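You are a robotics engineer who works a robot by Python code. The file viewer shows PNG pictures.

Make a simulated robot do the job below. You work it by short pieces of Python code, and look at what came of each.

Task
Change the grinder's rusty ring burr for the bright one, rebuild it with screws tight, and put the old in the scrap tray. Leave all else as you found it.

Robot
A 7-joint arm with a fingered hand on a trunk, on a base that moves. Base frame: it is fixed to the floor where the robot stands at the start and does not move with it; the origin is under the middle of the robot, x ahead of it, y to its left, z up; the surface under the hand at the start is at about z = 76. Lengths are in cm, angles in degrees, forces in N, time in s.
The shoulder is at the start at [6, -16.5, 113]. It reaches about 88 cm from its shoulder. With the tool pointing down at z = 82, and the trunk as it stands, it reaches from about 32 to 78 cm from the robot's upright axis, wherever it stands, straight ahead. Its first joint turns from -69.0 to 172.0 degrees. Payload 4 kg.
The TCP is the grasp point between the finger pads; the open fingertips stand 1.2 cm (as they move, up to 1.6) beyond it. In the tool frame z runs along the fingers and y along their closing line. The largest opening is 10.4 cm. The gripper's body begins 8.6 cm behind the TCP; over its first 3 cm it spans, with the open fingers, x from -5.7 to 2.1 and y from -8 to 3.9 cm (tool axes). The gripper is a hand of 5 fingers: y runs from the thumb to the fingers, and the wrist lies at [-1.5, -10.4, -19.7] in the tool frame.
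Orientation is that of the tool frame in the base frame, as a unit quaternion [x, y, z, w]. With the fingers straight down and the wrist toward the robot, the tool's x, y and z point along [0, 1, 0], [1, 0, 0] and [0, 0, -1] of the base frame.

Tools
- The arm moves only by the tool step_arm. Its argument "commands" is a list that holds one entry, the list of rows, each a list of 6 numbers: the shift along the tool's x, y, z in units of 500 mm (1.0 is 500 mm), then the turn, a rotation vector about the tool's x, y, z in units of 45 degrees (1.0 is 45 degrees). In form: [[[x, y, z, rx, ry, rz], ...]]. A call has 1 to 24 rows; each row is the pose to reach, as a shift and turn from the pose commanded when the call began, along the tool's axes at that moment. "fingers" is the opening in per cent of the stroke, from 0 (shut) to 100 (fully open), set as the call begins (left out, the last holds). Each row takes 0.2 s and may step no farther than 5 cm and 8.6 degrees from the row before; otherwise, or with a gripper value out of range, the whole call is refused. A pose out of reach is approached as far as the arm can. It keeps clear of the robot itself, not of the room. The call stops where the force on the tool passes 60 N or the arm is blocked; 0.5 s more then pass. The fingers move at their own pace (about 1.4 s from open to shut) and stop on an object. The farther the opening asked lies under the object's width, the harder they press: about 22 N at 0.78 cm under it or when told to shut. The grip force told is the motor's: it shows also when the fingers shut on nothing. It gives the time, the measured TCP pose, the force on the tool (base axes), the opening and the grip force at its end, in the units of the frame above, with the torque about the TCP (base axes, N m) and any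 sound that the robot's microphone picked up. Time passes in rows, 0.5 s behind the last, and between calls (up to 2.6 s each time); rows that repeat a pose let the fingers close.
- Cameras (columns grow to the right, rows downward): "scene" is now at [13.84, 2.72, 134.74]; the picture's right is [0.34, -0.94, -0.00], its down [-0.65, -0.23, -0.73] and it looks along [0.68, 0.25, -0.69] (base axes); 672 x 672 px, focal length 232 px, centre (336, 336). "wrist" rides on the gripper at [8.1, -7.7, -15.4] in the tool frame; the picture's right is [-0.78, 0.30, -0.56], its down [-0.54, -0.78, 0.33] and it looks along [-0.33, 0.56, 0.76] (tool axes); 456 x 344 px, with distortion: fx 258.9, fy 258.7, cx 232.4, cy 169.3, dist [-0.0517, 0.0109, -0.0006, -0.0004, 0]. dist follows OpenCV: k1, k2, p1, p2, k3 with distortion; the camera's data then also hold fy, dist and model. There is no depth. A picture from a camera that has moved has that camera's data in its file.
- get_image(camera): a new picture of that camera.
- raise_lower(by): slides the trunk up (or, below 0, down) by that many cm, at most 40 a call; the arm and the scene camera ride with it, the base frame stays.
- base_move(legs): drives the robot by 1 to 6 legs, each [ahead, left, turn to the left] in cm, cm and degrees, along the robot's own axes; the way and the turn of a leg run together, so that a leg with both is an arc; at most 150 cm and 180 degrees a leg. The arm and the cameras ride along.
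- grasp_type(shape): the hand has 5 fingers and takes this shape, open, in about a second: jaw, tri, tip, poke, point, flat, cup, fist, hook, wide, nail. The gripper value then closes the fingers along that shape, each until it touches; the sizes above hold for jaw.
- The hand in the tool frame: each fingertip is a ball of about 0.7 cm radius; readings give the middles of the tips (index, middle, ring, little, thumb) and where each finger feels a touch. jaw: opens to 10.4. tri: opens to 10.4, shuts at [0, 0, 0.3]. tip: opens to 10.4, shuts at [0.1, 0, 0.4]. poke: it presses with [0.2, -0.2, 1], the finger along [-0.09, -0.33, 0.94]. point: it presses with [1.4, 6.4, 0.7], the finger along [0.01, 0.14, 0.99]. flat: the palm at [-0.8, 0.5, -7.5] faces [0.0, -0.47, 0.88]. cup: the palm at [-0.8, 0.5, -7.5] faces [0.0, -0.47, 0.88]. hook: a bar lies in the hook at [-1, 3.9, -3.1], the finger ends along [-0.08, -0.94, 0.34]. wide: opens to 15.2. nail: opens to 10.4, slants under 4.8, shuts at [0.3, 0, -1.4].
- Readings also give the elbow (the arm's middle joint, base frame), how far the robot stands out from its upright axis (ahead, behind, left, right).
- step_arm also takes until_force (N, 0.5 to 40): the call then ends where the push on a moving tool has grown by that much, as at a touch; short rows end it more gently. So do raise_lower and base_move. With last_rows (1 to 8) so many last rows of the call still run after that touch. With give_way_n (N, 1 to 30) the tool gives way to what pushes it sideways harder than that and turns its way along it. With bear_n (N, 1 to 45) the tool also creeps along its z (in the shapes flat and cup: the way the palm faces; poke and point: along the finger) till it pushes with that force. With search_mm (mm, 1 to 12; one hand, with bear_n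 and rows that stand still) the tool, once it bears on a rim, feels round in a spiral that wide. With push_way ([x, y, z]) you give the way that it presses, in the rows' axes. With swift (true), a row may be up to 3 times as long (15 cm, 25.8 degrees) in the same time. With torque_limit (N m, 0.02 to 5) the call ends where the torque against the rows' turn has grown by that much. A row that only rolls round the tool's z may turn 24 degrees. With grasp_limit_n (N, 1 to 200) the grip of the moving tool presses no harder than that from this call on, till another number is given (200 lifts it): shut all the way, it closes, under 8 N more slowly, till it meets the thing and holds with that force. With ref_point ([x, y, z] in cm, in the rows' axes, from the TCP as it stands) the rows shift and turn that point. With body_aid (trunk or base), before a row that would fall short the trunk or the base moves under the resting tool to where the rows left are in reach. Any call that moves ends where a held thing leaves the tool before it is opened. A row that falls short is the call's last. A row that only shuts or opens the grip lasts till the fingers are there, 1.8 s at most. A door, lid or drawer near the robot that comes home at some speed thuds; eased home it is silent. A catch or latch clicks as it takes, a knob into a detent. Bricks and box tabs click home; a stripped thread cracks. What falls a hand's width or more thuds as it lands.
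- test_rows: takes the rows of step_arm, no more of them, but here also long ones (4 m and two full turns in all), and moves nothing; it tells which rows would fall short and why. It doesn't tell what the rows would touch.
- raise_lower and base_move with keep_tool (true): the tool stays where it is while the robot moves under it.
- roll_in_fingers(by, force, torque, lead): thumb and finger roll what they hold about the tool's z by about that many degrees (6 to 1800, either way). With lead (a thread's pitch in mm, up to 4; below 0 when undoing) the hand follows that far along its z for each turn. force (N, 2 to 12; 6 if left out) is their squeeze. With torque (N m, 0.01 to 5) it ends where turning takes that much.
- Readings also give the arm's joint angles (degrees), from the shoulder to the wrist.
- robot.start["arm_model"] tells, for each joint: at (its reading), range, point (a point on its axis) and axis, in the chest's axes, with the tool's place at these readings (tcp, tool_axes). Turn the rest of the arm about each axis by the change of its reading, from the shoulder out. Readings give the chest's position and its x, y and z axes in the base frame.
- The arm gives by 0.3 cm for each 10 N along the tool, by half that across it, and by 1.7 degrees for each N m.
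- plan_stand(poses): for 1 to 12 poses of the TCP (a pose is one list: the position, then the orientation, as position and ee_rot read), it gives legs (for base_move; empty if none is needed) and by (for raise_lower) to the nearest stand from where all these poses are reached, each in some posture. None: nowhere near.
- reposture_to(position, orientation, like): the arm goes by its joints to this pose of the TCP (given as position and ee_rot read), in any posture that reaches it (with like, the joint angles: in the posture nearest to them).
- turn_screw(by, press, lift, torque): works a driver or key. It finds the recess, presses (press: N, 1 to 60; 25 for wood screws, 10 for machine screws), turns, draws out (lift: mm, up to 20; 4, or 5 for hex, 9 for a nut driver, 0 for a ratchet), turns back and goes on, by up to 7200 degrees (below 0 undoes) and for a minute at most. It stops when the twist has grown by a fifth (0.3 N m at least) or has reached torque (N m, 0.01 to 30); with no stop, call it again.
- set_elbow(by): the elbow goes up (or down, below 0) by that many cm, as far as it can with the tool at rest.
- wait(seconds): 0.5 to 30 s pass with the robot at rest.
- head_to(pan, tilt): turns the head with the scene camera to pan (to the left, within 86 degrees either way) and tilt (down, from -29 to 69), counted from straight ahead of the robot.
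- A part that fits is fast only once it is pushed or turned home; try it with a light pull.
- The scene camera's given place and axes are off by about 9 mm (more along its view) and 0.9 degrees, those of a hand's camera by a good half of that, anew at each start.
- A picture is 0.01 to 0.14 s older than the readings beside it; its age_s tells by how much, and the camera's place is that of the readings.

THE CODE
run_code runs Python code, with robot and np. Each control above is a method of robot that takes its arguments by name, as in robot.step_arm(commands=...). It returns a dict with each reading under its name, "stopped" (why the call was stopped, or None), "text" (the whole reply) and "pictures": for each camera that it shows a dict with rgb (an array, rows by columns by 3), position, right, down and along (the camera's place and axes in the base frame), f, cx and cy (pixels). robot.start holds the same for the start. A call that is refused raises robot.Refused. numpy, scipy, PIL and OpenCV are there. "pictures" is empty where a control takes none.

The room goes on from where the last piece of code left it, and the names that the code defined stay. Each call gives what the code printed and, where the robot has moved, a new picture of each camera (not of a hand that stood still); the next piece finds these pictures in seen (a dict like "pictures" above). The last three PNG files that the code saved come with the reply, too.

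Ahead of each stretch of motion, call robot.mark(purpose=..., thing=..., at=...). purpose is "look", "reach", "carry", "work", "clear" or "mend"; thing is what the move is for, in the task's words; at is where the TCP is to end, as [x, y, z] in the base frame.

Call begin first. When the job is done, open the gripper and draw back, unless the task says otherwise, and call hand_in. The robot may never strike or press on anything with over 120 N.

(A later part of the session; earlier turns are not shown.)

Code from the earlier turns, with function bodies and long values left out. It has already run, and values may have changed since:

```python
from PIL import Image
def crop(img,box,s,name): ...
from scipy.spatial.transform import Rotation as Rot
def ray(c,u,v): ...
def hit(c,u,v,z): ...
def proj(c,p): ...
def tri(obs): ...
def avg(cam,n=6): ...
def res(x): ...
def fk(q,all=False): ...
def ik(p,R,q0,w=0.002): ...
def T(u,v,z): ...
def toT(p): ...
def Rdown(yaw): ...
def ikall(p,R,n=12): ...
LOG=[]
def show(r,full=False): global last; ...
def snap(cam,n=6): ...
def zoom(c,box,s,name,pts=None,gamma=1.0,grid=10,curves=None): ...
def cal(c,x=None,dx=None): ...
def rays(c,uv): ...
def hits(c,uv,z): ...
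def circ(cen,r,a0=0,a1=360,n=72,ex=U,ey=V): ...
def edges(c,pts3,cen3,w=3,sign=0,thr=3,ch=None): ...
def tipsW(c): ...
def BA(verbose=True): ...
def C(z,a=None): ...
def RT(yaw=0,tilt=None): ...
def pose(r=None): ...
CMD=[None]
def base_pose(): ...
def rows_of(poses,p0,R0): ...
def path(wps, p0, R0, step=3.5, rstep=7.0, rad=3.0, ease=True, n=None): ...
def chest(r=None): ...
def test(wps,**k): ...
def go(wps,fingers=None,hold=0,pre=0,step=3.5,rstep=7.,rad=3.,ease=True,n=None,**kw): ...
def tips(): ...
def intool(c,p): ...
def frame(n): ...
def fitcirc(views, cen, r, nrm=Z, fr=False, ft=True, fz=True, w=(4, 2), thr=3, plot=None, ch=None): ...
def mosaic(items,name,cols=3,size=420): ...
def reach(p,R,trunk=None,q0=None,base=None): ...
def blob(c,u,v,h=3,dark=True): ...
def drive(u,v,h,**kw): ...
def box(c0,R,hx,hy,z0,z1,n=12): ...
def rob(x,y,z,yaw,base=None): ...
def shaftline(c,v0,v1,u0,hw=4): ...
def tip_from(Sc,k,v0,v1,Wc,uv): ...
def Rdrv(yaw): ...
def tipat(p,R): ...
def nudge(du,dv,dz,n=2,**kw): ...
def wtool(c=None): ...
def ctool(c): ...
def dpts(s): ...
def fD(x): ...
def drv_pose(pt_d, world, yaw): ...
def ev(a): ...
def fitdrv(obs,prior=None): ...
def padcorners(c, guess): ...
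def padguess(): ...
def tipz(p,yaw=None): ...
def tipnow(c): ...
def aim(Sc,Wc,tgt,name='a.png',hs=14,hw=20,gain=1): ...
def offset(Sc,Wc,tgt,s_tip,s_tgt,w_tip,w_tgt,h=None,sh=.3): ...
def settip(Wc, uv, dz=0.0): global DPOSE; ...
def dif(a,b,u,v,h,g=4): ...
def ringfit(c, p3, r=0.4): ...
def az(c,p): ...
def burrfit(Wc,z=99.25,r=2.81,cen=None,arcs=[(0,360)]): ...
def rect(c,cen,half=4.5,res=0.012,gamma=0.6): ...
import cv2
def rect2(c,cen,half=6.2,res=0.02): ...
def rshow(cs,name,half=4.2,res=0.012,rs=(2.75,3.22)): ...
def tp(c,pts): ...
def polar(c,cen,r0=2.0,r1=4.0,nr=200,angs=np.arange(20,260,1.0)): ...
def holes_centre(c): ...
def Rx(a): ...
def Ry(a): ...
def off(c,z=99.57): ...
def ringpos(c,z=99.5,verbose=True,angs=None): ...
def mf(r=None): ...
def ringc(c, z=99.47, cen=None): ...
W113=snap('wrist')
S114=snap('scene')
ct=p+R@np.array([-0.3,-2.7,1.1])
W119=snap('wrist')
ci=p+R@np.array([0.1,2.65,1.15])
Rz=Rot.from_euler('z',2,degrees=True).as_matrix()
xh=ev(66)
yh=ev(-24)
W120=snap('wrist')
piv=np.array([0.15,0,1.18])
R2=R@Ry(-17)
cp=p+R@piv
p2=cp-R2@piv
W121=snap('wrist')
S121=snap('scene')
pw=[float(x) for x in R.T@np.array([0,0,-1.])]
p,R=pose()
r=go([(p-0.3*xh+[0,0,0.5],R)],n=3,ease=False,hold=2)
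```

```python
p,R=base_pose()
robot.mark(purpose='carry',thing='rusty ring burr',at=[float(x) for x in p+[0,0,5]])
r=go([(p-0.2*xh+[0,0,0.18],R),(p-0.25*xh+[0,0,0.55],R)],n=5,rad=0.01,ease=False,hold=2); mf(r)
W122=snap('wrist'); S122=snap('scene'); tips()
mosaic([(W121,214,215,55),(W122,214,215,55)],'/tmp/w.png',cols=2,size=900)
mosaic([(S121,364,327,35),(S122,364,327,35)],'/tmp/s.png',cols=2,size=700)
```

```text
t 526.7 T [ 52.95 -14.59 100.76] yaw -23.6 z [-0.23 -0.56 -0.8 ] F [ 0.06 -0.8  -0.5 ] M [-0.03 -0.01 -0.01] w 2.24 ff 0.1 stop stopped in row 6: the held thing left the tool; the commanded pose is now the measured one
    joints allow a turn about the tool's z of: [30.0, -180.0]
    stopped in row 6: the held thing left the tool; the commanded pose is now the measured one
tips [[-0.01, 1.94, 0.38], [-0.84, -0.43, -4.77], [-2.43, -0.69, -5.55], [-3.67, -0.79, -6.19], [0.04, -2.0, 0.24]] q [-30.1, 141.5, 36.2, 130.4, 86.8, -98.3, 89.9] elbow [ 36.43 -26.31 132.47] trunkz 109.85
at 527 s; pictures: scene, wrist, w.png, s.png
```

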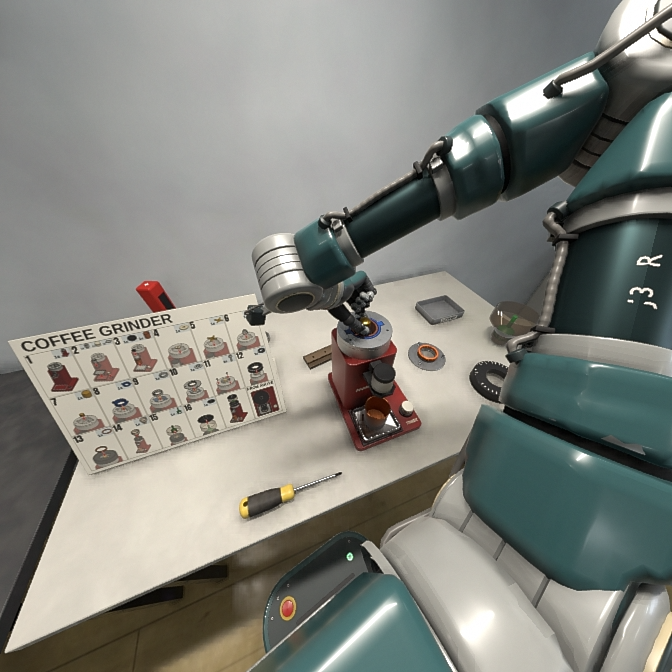

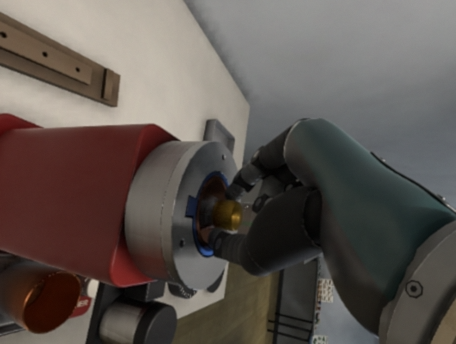

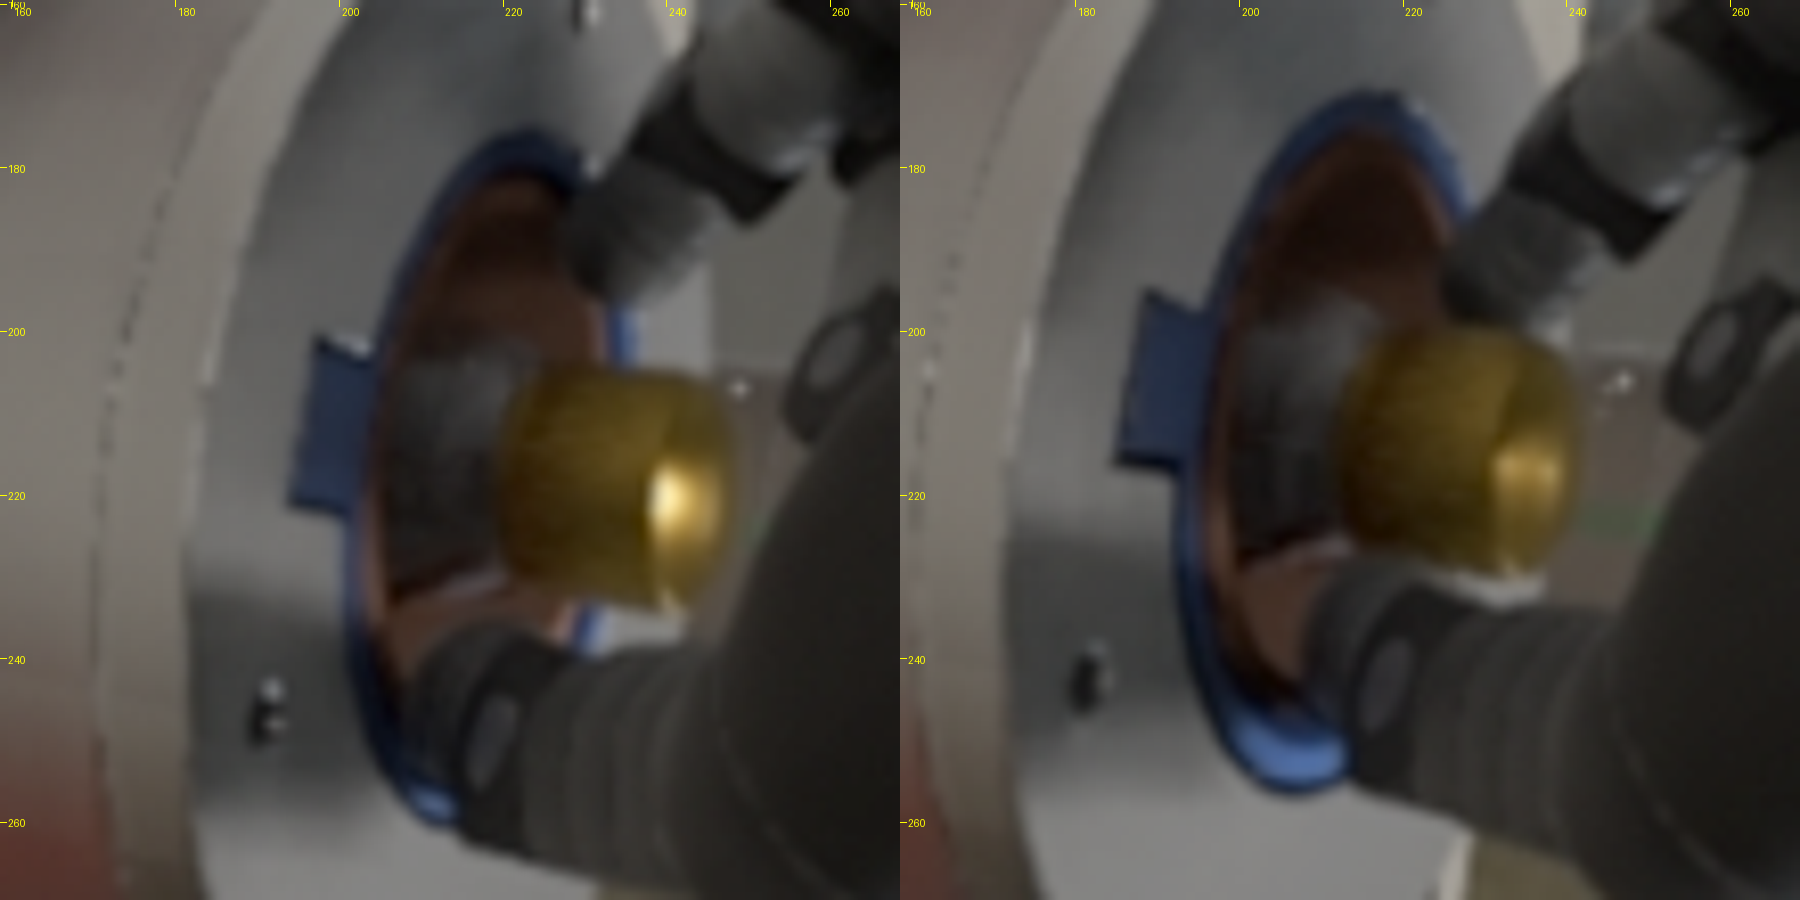

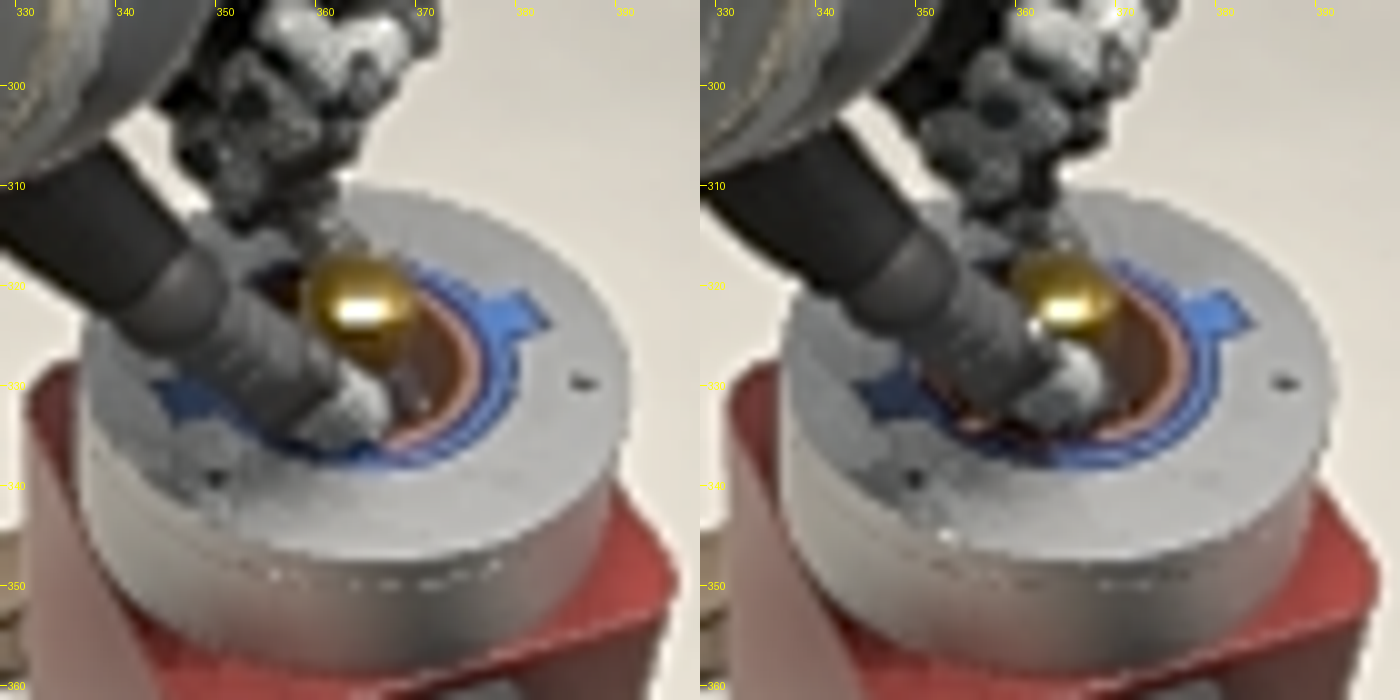

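```python
import inspect
Wc=snap('wrist'); Sc=snap('scene')
from PIL import Image
Image.fromarray(Wc['rgb']).resize((912,688),Image.LANCZOS).save('w.png')
Image.fromarray(Sc['rgb']).save('s.png')
```

```text
at 527 s; pictures: w.png, s.png
```

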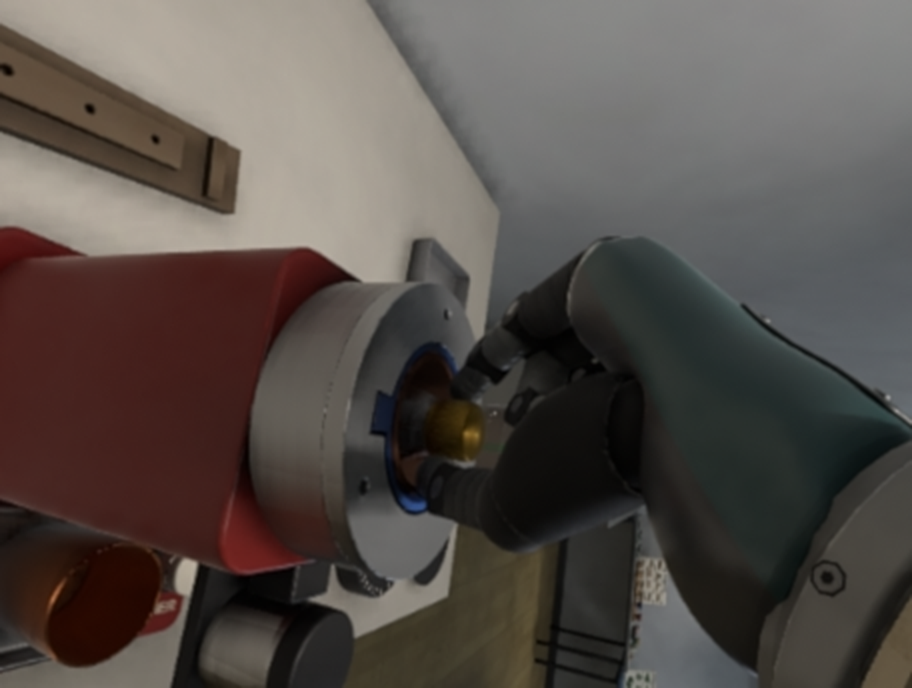

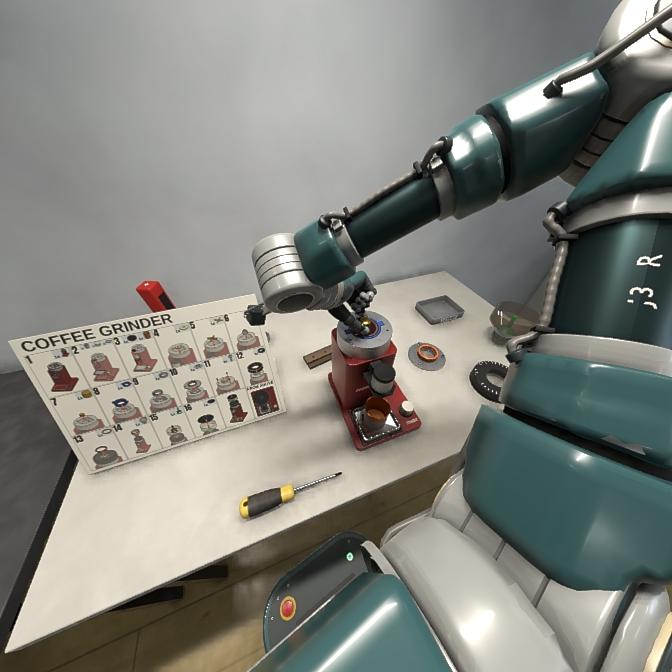

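```python
print(len(LOG))
for i,c in enumerate(LOG):
    print(i,c['cam'],c['rd']['clock'],toT(c['position']).round(1),toT(c['along']).round(2), c['rd'].get('shape'))
```

```text
aw
57 wrist 132.8 [ 39.8 -16.8 134. ] [ 0.64  0.07 -0.76] jaw
58 scene 153.1 [ 22.7   3.5 140.5] [ 0.66 -0.23 -0.71] jaw
59 wrist 153.1 [ 39.6 -17.5 133.4] [ 0.65  0.09 -0.75] jaw
60 scene 155.0 [ 22.7   3.5 140.5] [ 0.66 -0.23 -0.71] jaw
61 wrist 155.0 [ 39.4 -17.5 136.8] [ 0.65  0.09 -0.75] jaw
62 scene 178.6 [ 22.7   3.5 140.5] [ 0.66 -0.23 -0.71] jaw
63 wrist 178.6 [ 39.3 -18.4 133.4] [ 0.66  0.11 -0.74] jaw
64 scene 179.4 [ 22.7   3.5 140.5] [ 0.66 -0.23 -0.71] jaw
65 wrist 179.4 [ 39.6 -17.3 133.9] [ 0.66  0.08 -0.75] jaw
66 scene 271.5 [ 22.7   3.5 140.5] [ 0.66 -0.23 -0.71] jaw
67 wrist 271.5 [ 46.9  -9.3 133.9] [ 0.36 -0.53 -0.77] jaw
68 scene 273.8 [ 22.7   3.5 140.5] [ 0.66 -0.23 -0.71] jaw
69 wrist 273.8 [ 40.5  -5.8 134.5] [ 0.65 -0.13 -0.75] jaw
70 scene 274.5 [ 22.7   3.5 140.5] [ 0.66 -0.23 -0.71] jaw
71 wrist 274.5 [ 40.5  -5.4 133.9] [ 0.65 -0.13 -0.75] jaw
72 scene 296.3 [ 22.7   3.5 140.5] [ 0.66 -0.23 -0.71] jaw
73 wrist 296.3 [ 40.4  -6.8 133.2] [ 0.65 -0.1  -0.75] jaw
74 scene 297.4 [ 22.7   3.5 140.5] [ 0.66 -0.23 -0.71] jaw
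75 wrist 297.4 [ 40.   -6.7 133.8] [ 0.66 -0.1  -0.74] jaw
76 scene 299.7 [ 22.8   3.5 140.5] [ 0.66 -0.23 -0.71] jaw
77 wrist 299.7 [ 46.8 -11.6 134.9] [ 0.65 -0.02 -0.76] jaw
78 scene 300.5 [ 22.8   3.5 140.5] [ 0.66 -0.23 -0.71] jaw
79 wrist 300.5 [ 46.6 -11.3 134. ] [ 0.65 -0.05 -0.76] jaw
80 scene 324.0 [ 22.8   3.5 140.5] [ 0.66 -0.23 -0.71] jaw
81 wrist 324.0 [ 47.5 -13.5 133.9] [ 0.64  0.   -0.77] jaw
82 scene 325.5 [ 22.7   3.5 140.5] [ 0.66 -0.23 -0.71] jaw
83 wrist 325.5 [ 47.1 -10.4 139.8] [ 0.65 -0.1  -0.76] jaw
84 scene 327.9 [ 22.8   3.5 140.6] [ 0.66 -0.23 -0.71] jaw
85 wrist 327.9 [ 53.7  -8.5 121.9] [ 0.6  -0.22 -0.76] jaw
86 wrist 329.9 [ 51.4  -8.5 122.2] [ 0.61 -0.22 -0.76] jaw
87 wrist 337.7 [ 83.2  39.8 117.8] [ 0.44 -0.47 -0.77] jaw
88 scene 337.7 [ 26.2  28.  140.3] [ 0.7   0.11 -0.71] jaw
89 wrist 341.8 [ 83.1  39.9 109.6] [ 0.45 -0.47 -0.76] jaw
90 wrist 346.8 [ 55.2  32.3 127.6] [ 0.65  0.04 -0.76] jaw
91 scene 351.8 [ 23.    3.4 140.3] [ 0.66 -0.24 -0.71] tri
92 wrist 351.8 [ 42.1 -12.6 119.3] [ 0.65  0.05 -0.76] tri
93 wrist 354.5 [ 42.3 -12.9 116.6] [ 0.65  0.05 -0.76] tri
94 scene 354.5 [ 22.9   3.4 140.3] [ 0.66 -0.24 -0.71] tri
95 wrist 356.8 [ 42.4 -12.7 119.6] [ 0.65  0.05 -0.76] tri
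96 scene 356.8 [ 23.    3.4 140.3] [ 0.66 -0.24 -0.71] tri
97 wrist 363.0 [ 46.1 -37.9  96.6] [ 0.65  0.05 -0.76] tri
98 scene 363.0 [ 23.    3.4 131.3] [ 0.66 -0.24 -0.71] tri
99 wrist 366.2 [ 46.  -38.1  93. ] [ 0.65  0.05 -0.76] tri
100 scene 366.2 [ 22.9   3.4 131.3] [ 0.66 -0.24 -0.71] tri
101 wrist 368.5 [ 46.2 -37.9  93.1] [ 0.65  0.05 -0.76] tri
102 wrist 371.7 [ 50.6 -12.2 118.7] [ 0.56 -0.34 -0.76] tri
103 scene 371.7 [ 23.    3.5 131.3] [ 0.66 -0.24 -0.71] tri
104 wrist 375.1 [ 42.2 -14.5 116.9] [ 0.63  0.16 -0.76] tip
105 scene 375.1 [ 23.    3.5 131.2] [ 0.66 -0.24 -0.71] tip
106 wrist 375.1 [ 42.2 -14.5 116.9] [ 0.63  0.16 -0.76] tip
107 scene 375.1 [ 23.    3.5 131.2] [ 0.66 -0.24 -0.71] tip
108 wrist 377.9 [ 42.5 -14.1 116.3] [ 0.63  0.16 -0.76] tip
109 scene 377.9 [ 22.9   3.5 131.2] [ 0.66 -0.24 -0.71] tip
110 wrist 379.2 [ 41.9 -14.5 116. ] [ 0.65  0.17 -0.74] tip
111 scene 379.2 [ 22.9   3.4 131.2] [ 0.66 -0.24 -0.71] tip
112 wrist 381.6 [ 41.6 -14.8 115.8] [ 0.65  0.17 -0.74] tip
113 wrist 382.9 [ 41.5 -14.9 115.9] [ 0.65  0.18 -0.74] tip
114 scene 382.9 [ 23.1   3.6 131.2] [ 0.66 -0.24 -0.71] tip
115 wrist 392.9 [ 41.5 -14.9 116.1] [ 0.65  0.18 -0.74] tip
116 scene 392.9 [ 23.1   3.6 131.2] [ 0.66 -0.24 -0.71] tip
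117 wrist 402.7 [ 41.4 -15.  116.3] [ 0.65  0.17 -0.74] tip
118 scene 402.7 [ 22.9   3.4 131.2] [ 0.66 -0.24 -0.71] tip
119 wrist 405.0 [ 41.4 -15.1 116.1] [ 0.65  0.17 -0.74] tip
120 wrist 406.2 [ 41.5 -14.5 116.2] [ 0.64  0.16 -0.75] tip
121 wrist 407.5 [ 41.7 -14.6 116.2] [ 0.63  0.16 -0.76] tip
122 wrist 409.2 [ 41.8 -14.6 116. ] [ 0.64  0.16 -0.76] tip
123 wrist 410.5 [ 41.7 -14.7 115.9] [ 0.64  0.16 -0.75] tip
124 wrist 411.7 [ 41.7 -14.5 116.2] [ 0.63  0.16 -0.76] tip
125 scene 411.7 [ 22.9   3.5 131.2] [ 0.66 -0.24 -0.71] tip
126 wrist 413.9 [ 41.6 -14.5 115.9] [ 0.64  0.16 -0.76] tip
127 scene 413.9 [ 23.    3.4 131.2] [ 0.66 -0.24 -0.71] tip
128 wrist 417.6 [ 41.7 -14.5 115.9] [ 0.64  0.16 -0.75] tip
129 scene 417.6 [ 22.9   3.5 131.2] [ 0.66 -0.24 -0.71] tip
130 wrist 422.1 [ 55.2   0.1 112.2] [ 0.06 -0.8  -0.59] tip
131 scene 422.1 [ 23.    3.6 131.2] [ 0.66 -0.24 -0.71] tip
132 wrist 423.3 [ 55.8   0.4 112.4] [ 0.06 -0.8  -0.59] tip
133 wrist 425.2 [ 55.6   0.5 112.2] [ 0.07 -0.81 -0.59] tip
134 wrist 426.9 [ 55.2   0.6 112.6] [ 0.06 -0.8  -0.59] tip
135 wrist 428.8 [ 55.4   0.6 112. ] [ 0.06 -0.8  -0.59] tip
136 wrist 430.5 [ 55.3   0.6 112.1] [ 0.07 -0.8  -0.59] tip
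137 wrist 432.4 [ 55.3   0.6 112.2] [ 0.06 -0.8  -0.59] tip
138 wrist 435.0 [ 54.1  -1.3 112.5] [ 0.06 -0.8  -0.59] tip
139 wrist 437.0 [ 54.4  -1.5 112.1] [ 0.06 -0.8  -0.59] tip
140 wrist 438.9 [ 54.8  -0.8 112.1] [ 0.06 -0.81 -0.59] tip
141 wrist 441.2 [ 55.5   0.  111.8] [ 0.06 -0.81 -0.58] tip
142 wrist 442.7 [ 55.6   0.  112. ] [ 0.06 -0.81 -0.59] tip
143 wrist 444.4 [ 56.2   0.8 112.1] [ 0.06 -0.81 -0.59] tip
144 wrist 447.5 [ 54.3  -1.1 112.8] [ 0.06 -0.8  -0.59] tip
145 wrist 449.5 [ 54.2  -1.3 112.2] [ 0.06 -0.8  -0.59] tip
146 wrist 451.7 [ 54.6  -0.7 112.1] [ 0.06 -0.81 -0.59] tip
147 wrist 453.6 [ 55.2   0.1 112. ] [ 0.06 -0.81 -0.59] tip
148 wrist 454.7 [ 55.3   0.1 111.9] [ 0.06 -0.81 -0.59] tip
149 wrist 456.1 [ 54.1   0.5 112. ] [ 0.13 -0.8  -0.59] tip
150 wrist 457.4 [ 53.9   0.3 112.1] [ 0.14 -0.8  -0.59] tip
151 wrist 460.1 [ 53.8   0.  112.9] [ 0.13 -0.79 -0.59] tip
152 scene 460.1 [ 22.9   3.6 131.2] [ 0.66 -0.24 -0.71] tip
153 wrist 462.1 [ 54.2  -1.4 112.6] [ 0.07 -0.8  -0.59] tip
154 wrist 463.5 [ 54.1  -1.2 112.4] [ 0.08 -0.81 -0.59] tip
155 wrist 466.4 [ 55.   -0.1 111.9] [ 0.07 -0.81 -0.58] tip
156 wrist 467.6 [ 55.   -0.1 111.9] [ 0.07 -0.81 -0.58] tip
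157 wrist 469.8 [ 52.    0.6 111.8] [ 0.24 -0.78 -0.58] tip
158 wrist 472.4 [ 48.4   0.  111.7] [ 0.43 -0.7  -0.58] tip
159 wrist 473.9 [ 47.1  -0.9 112. ] [ 0.48 -0.66 -0.59] tip
160 scene 473.9 [ 22.9   3.6 131.2] [ 0.66 -0.24 -0.71] tip
161 wrist 476.4 [ 45.5  -1.2 111.8] [ 0.56 -0.6  -0.58] tip
162 wrist 477.7 [ 44.8  -1.8 111.9] [ 0.58 -0.57 -0.58] tip
163 wrist 479.2 [ 44.7  -2.1 112.1] [ 0.58 -0.57 -0.58] tip
164 scene 479.2 [ 22.9   3.5 131.2] [ 0.66 -0.24 -0.71] tip
165 wrist 480.5 [ 47.3  -0.4 112.6] [ 0.46 -0.66 -0.59] tip
166 wrist 482.7 [ 47.5  -0.2 111.9] [ 0.46 -0.66 -0.59] tip
167 wrist 484.6 [ 47.5  -0.3 112.1] [ 0.46 -0.66 -0.59] tip
168 wrist 487.5 [ 54.2  -1.3 112.8] [ 0.07 -0.8  -0.59] tip
169 wrist 492.9 [ 55.1  -0.2 111.9] [ 0.06 -0.81 -0.59] tip
170 wrist 494.2 [ 55.3   0.1 111.9] [ 0.07 -0.8  -0.59] tip
171 wrist 495.8 [ 55.4   0.2 112. ] [ 0.07 -0.81 -0.59] tip
172 wrist 497.2 [ 55.6   0.4 112. ] [ 0.07 -0.81 -0.59] tip
173 wrist 498.6 [ 54.3   0.7 112. ] [ 0.14 -0.8  -0.59] tip
174 wrist 502.0 [ 53.4   0.5 111.9] [ 0.18 -0.79 -0.59] tip
175 wrist 504.4 [ 53.2   0.3 112.5] [ 0.18 -0.79 -0.59] tip
176 scene 504.4 [ 23.    3.5 131.2] [ 0.66 -0.24 -0.71] tip
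177 wrist 506.3 [ 53.2   0.2 113.2] [ 0.18 -0.79 -0.59] tip
178 scene 506.3 [ 23.    3.6 131.2] [ 0.66 -0.24 -0.71] tip
179 wrist 507.2 [ 53.3   0.1 113.1] [ 0.16 -0.79 -0.59] tip
180 wrist 508.4 [ 53.9  -1.3 112.6] [ 0.07 -0.8  -0.59] tip
181 wrist 514.2 [ 55.2   0.2 112. ] [ 0.07 -0.81 -0.59] tip
182 wrist 516.9 [ 53.    0.9 112. ] [ 0.19 -0.79 -0.59] tip
183 wrist 518.3 [ 52.    0.9 111.9] [ 0.25 -0.77 -0.59] tip
184 wrist 519.4 [ 51.3   0.6 112.1] [ 0.28 -0.75 -0.59] tip
185 wrist 521.6 [ 52.4   3.5 107.7] [ 0.23 -0.89 -0.39] tip
186 scene 521.6 [ 22.9   3.6 131.2] [ 0.66 -0.24 -0.71] tip
187 wrist 526.7 [ 52.3   3.1 108.2] [ 0.23 -0.89 -0.39] tip
188 scene 526.7 [ 23.    3.6 131.2] [ 0.66 -0.24 -0.71] tip
189 wrist 526.7 [ 52.3   3.1 108.2] [ 0.23 -0.89 -0.39] tip
190 scene 526.7 [ 23.    3.6 131.2] [ 0.66 -0.24 -0.71] tip
at 527 s; pictures: none, as the robot has not moved
```

```python
for i,c in enumerate(LOG[:57]):
    print(i,c['cam'],c['rd']['clock'],toT(c['position']).round(1),toT(c['along']).round(2))
# best views of the card
Pc=T(69,25,90)
best=[]
for i,c in enumerate(LOG):
    d=Pc-np.array(c['position']); dist=np.linalg.norm(d)
    if d@np.array(c['along'])/dist>0.7: best.append((round(dist/c['f'],3),i,c['cam']))
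print(sorted(best)[:12])
Image.fromarray(rect(LOG[102],T(53.05,-14.8,99.4),half=6.5,res=0.014)).save('r1.png')
Image.fromarray(LOG[102]['rgb']).resize((1368,1032),Image.LANCZOS).save('w102.png')
```

```text
0 scene 3.3 [ 18.8   1.5 142.8] [ 0.68  0.25 -0.69]
1 wrist 3.3 [ 45.1 -13.9 141.1] [ 0.55 -0.33 -0.76]
2 scene 6.7 [ 18.9   1.6 142.7] [ 0.68  0.25 -0.69]
3 wrist 6.7 [ 45.5  -6.4 133. ] [ 0.55 -0.33 -0.76]
4 scene 8.8 [ 19.    1.6 142.7] [ 0.68  0.25 -0.69]
5 wrist 8.8 [ 45.4  -6.5 131.1] [ 0.55 -0.33 -0.76]
6 scene 12.3 [ 19.    1.6 142.7] [ 0.68  0.25 -0.69]
7 wrist 12.3 [ 45.5  -6.8 131.5] [ 0.56 -0.33 -0.76]
8 scene 30.0 [ 18.5  -5.3 131.6] [ 0.64 -0.3  -0.71]
9 wrist 30.0 [ 45.7  -6.  132.6] [ 0.55 -0.33 -0.76]
10 scene 33.3 [ 18.3  -5.3 131.6] [ 0.64 -0.3  -0.71]
11 wrist 33.3 [ 45.5  -6.1 126.6] [ 0.56 -0.33 -0.76]
12 scene 35.2 [ 18.5  -5.3 131.6] [ 0.64 -0.3  -0.71]
13 wrist 35.2 [ 45.7  -6.1 129.9] [ 0.56 -0.33 -0.76]
14 scene 41.1 [ 18.4  -5.6 131.5] [ 0.64 -0.3  -0.71]
15 wrist 41.1 [ 46.4 -57.9 104.1] [ 0.57 -0.34 -0.75]
16 wrist 43.2 [ 46.3 -57.9 102.5] [ 0.56 -0.34 -0.75]
17 scene 43.2 [ 18.4  -5.6 131.5] [ 0.64 -0.3  -0.71]
18 wrist 45.0 [ 46.3 -57.9 102.5] [ 0.56 -0.34 -0.75]
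19 scene 49.7 [ 18.5  -5.3 131.4] [ 0.64 -0.3  -0.71]
20 wrist 49.7 [ 45.3  -6.1 121.2] [ 0.56 -0.33 -0.76]
21 wrist 53.3 [ 45.6  -6.2 116.1] [ 0.55 -0.33 -0.76]
22 scene 55.5 [ 18.5  -5.3 131.4] [ 0.64 -0.3  -0.71]
23 wrist 55.5 [ 45.5  -6.  119.9] [ 0.56 -0.33 -0.76]
24 scene 61.9 [ 18.3  -5.4 131.6] [ 0.64 -0.3  -0.71]
25 wrist 61.9 [ 34.3 -42.7  93.3] [ 0.55 -0.33 -0.76]
26 wrist 63.7 [ 34.3 -42.7  93.3] [ 0.56 -0.33 -0.76]
27 scene 67.4 [ 18.5  -5.3 131.5] [ 0.64 -0.3  -0.71]
28 wrist 67.4 [ 52.1 -11.5 119.2] [ 0.56 -0.34 -0.76]
29 scene 72.4 [ 26.5  25.2 140.6] [ 0.7  -0.02 -0.71]
30 wrist 72.4 [ 59.1  36.  128.3] [ 0.65 -0.04 -0.76]
31 scene 79.0 [ 26.   27.8 140.6] [ 0.69  0.11 -0.71]
32 wrist 79.0 [ 85.2  41.  117. ] [ 0.35 -0.54 -0.76]
33 wrist 82.7 [ 85.6  40.9 109.7] [ 0.36 -0.54 -0.76]
34 wrist 84.4 [ 85.4  41.  118.6] [ 0.36 -0.55 -0.76]
35 scene 84.4 [ 26.1  27.8 140.6] [ 0.69  0.11 -0.71]
36 scene 90.3 [ 22.7   3.5 140.5] [ 0.66 -0.23 -0.71]
37 wrist 90.3 [ 42.9  -3.8 139.4] [ 0.61 -0.23 -0.76]
38 scene 91.7 [ 22.7   3.5 140.5] [ 0.66 -0.23 -0.71]
39 wrist 91.7 [ 41.1  -4.  133.6] [ 0.62 -0.23 -0.75]
40 scene 92.3 [ 22.7   3.6 140.6] [ 0.66 -0.23 -0.71]
41 wrist 92.3 [ 41.2  -3.8 133.2] [ 0.62 -0.23 -0.75]
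42 scene 116.5 [ 22.7   3.5 140.5] [ 0.66 -0.23 -0.71]
43 wrist 116.5 [ 40.6  -4.5 132.8] [ 0.64 -0.21 -0.74]
44 scene 118.9 [ 22.8   3.5 140.5] [ 0.66 -0.23 -0.71]
45 wrist 118.9 [ 54.3  -6.6 135.2] [ 0.58 -0.33 -0.75]
46 scene 120.9 [ 22.8   3.5 140.6] [ 0.66 -0.23 -0.71]
47 wrist 120.9 [ 53.2  -5.2 121.8] [ 0.57 -0.34 -0.75]
48 scene 123.5 [ 22.9   3.5 140.6] [ 0.66 -0.23 -0.71]
49 wrist 123.5 [ 51.6  -5.6 121.6] [ 0.59 -0.34 -0.73]
50 scene 126.7 [ 22.7   3.4 140.5] [ 0.66 -0.23 -0.71]
51 wrist 126.7 [ 41.2 -31.1 122.3] [ 0.48  0.45 -0.75]
52 scene 129.5 [ 22.7   3.4 140.5] [ 0.66 -0.23 -0.71]
53 wrist 129.5 [ 41.8 -27.7 122. ] [ 0.47  0.46 -0.76]
54 scene 132.1 [ 22.7   3.5 140.5] [ 0.66 -0.23 -0.71]
55 wrist 132.1 [ 39.4 -16.8 135. ] [ 0.65  0.07 -0.76]
56 scene 132.8 [ 22.7   3.5 140.5] [ 0.66 -0.23 -0.71]
[(np.float64(0.157), 90, 'wrist'), (np.float64(0.159), 30, 'wrist'), (np.float64(0.206), 93, 'wrist'), (np.float64(0.209), 108, 'wrist'), (np.float64(0.21), 110, 'wrist'), (np.float64(0.211), 92, 'wrist'), (np.float64(0.211), 121, 'wrist'), (np.float64(0.211), 122, 'wrist'), (np.float64(0.211), 123, 'wrist'), (np.float64(0.211), 124, 'wrist'), (np.float64(0.211), 126, 'wrist'), (np.float64(0.211), 128, 'wrist')]
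at 527 s; pictures: r1.png, w102.png
```

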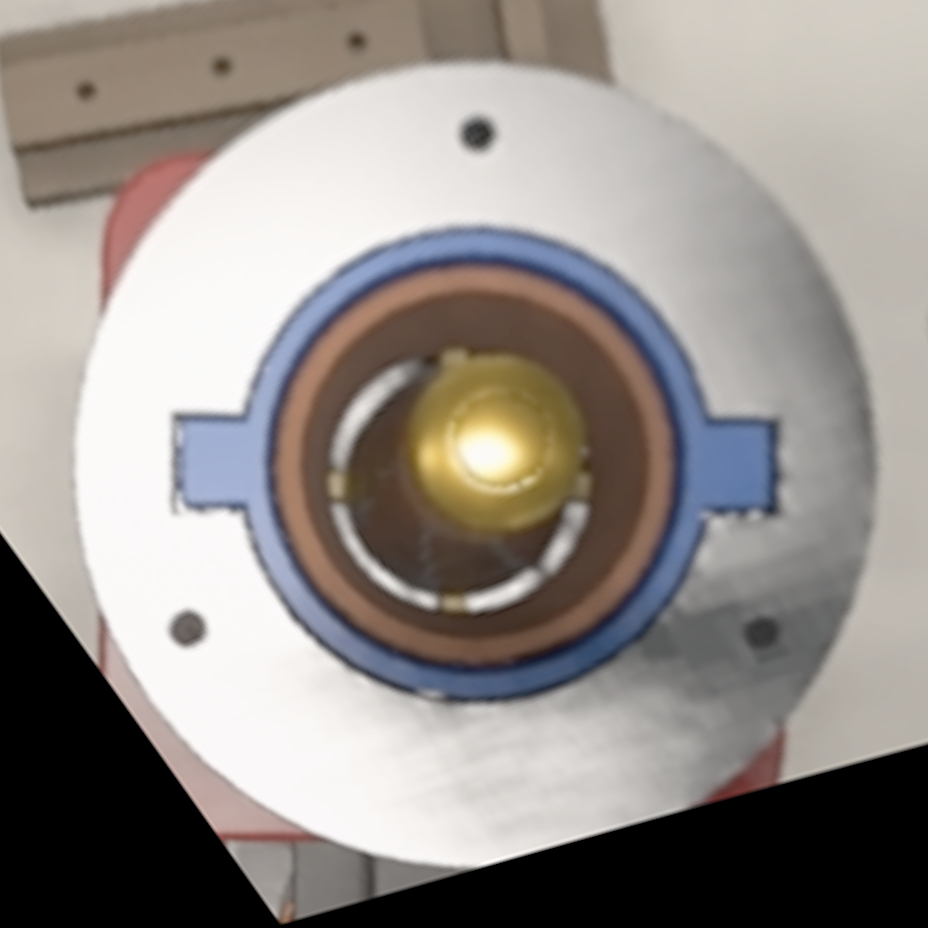

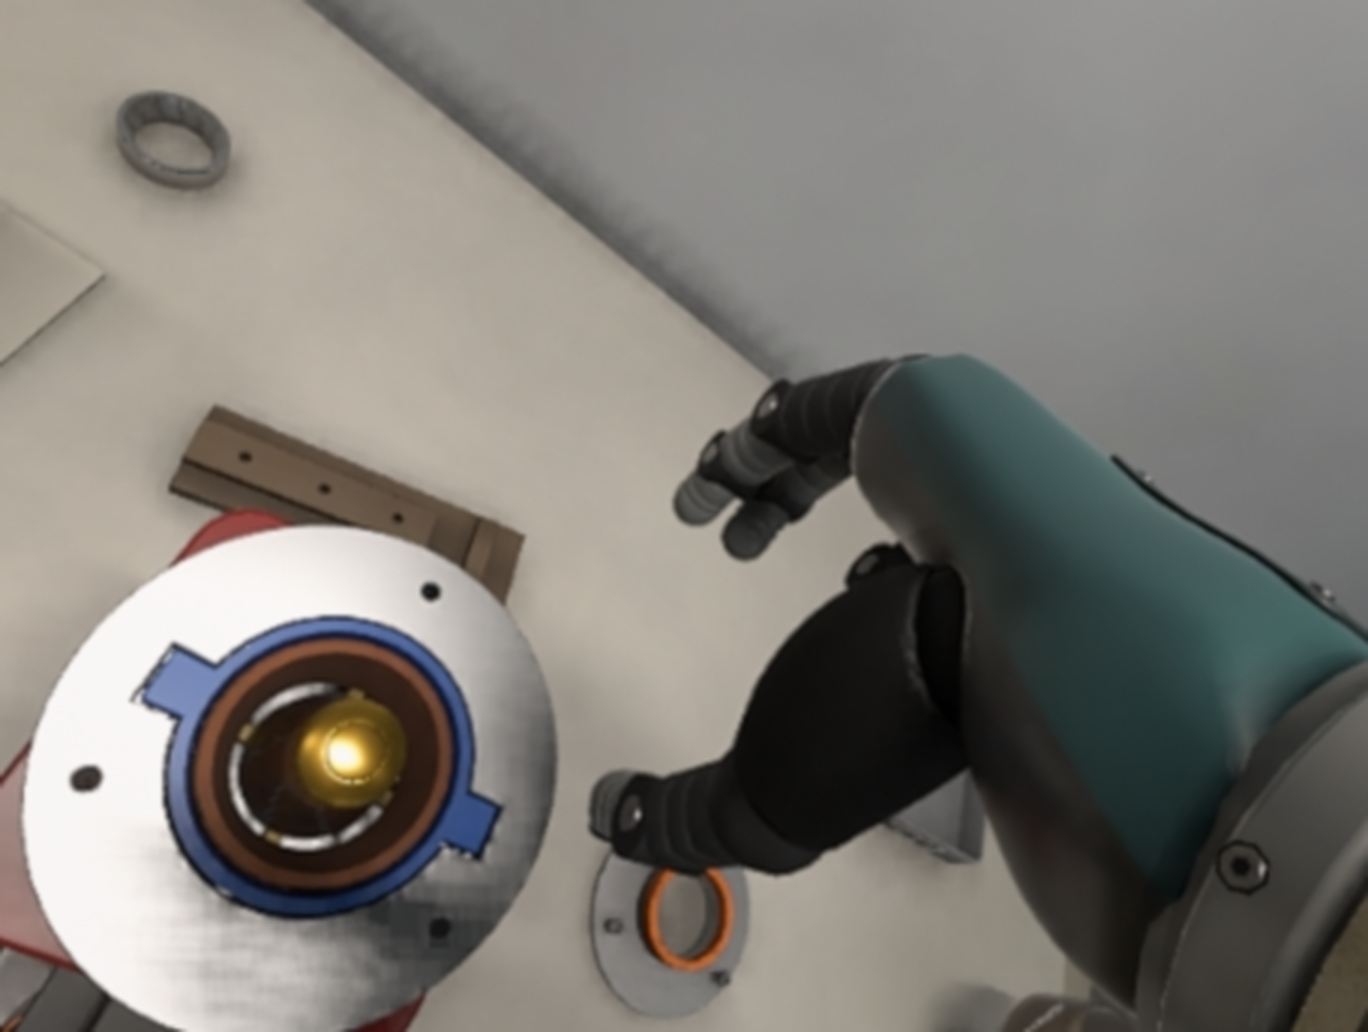

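```python
def cardview(c,res=0.03):
    cc=cal(c)
    TL=T(68.6,46.5,102.3);TR=T(68.6,4.5,102.3)
    # bottom edge guess
    BL=T(60.5,46.5,76.3)
    w=int(44/res);h=int(30/res)
    a=(np.arange(w)*res-1);b=(np.arange(h)*res-1)
    A,B=np.meshgrid(a,b)
    ex=(TR-TL)/np.linalg.norm(TR-TL); ey=(BL-TL)/np.linalg.norm(BL-TL)
    P=TL+A[...,None]*ex+B[...,None]*ey
    uv=proj(cc,P.reshape(-1,3)).reshape(h,w,2).astype(np.float32)
    return cv2.remap(c['rgb'],uv[...,0],uv[...,1],cv2.INTER_CUBIC)
Image.fromarray(cardview(LOG[190])).save('c1.png')
Image.fromarray(LOG[30]['rgb']).resize((1368,1032),Image.LANCZOS).save('c2.png')
Image.fromarray(LOG[90]['rgb']).resize((1368,1032),Image.LANCZOS).save('c3.png')
```

```text
at 527 s; pictures: c1.png, c2.png, c3.png
```

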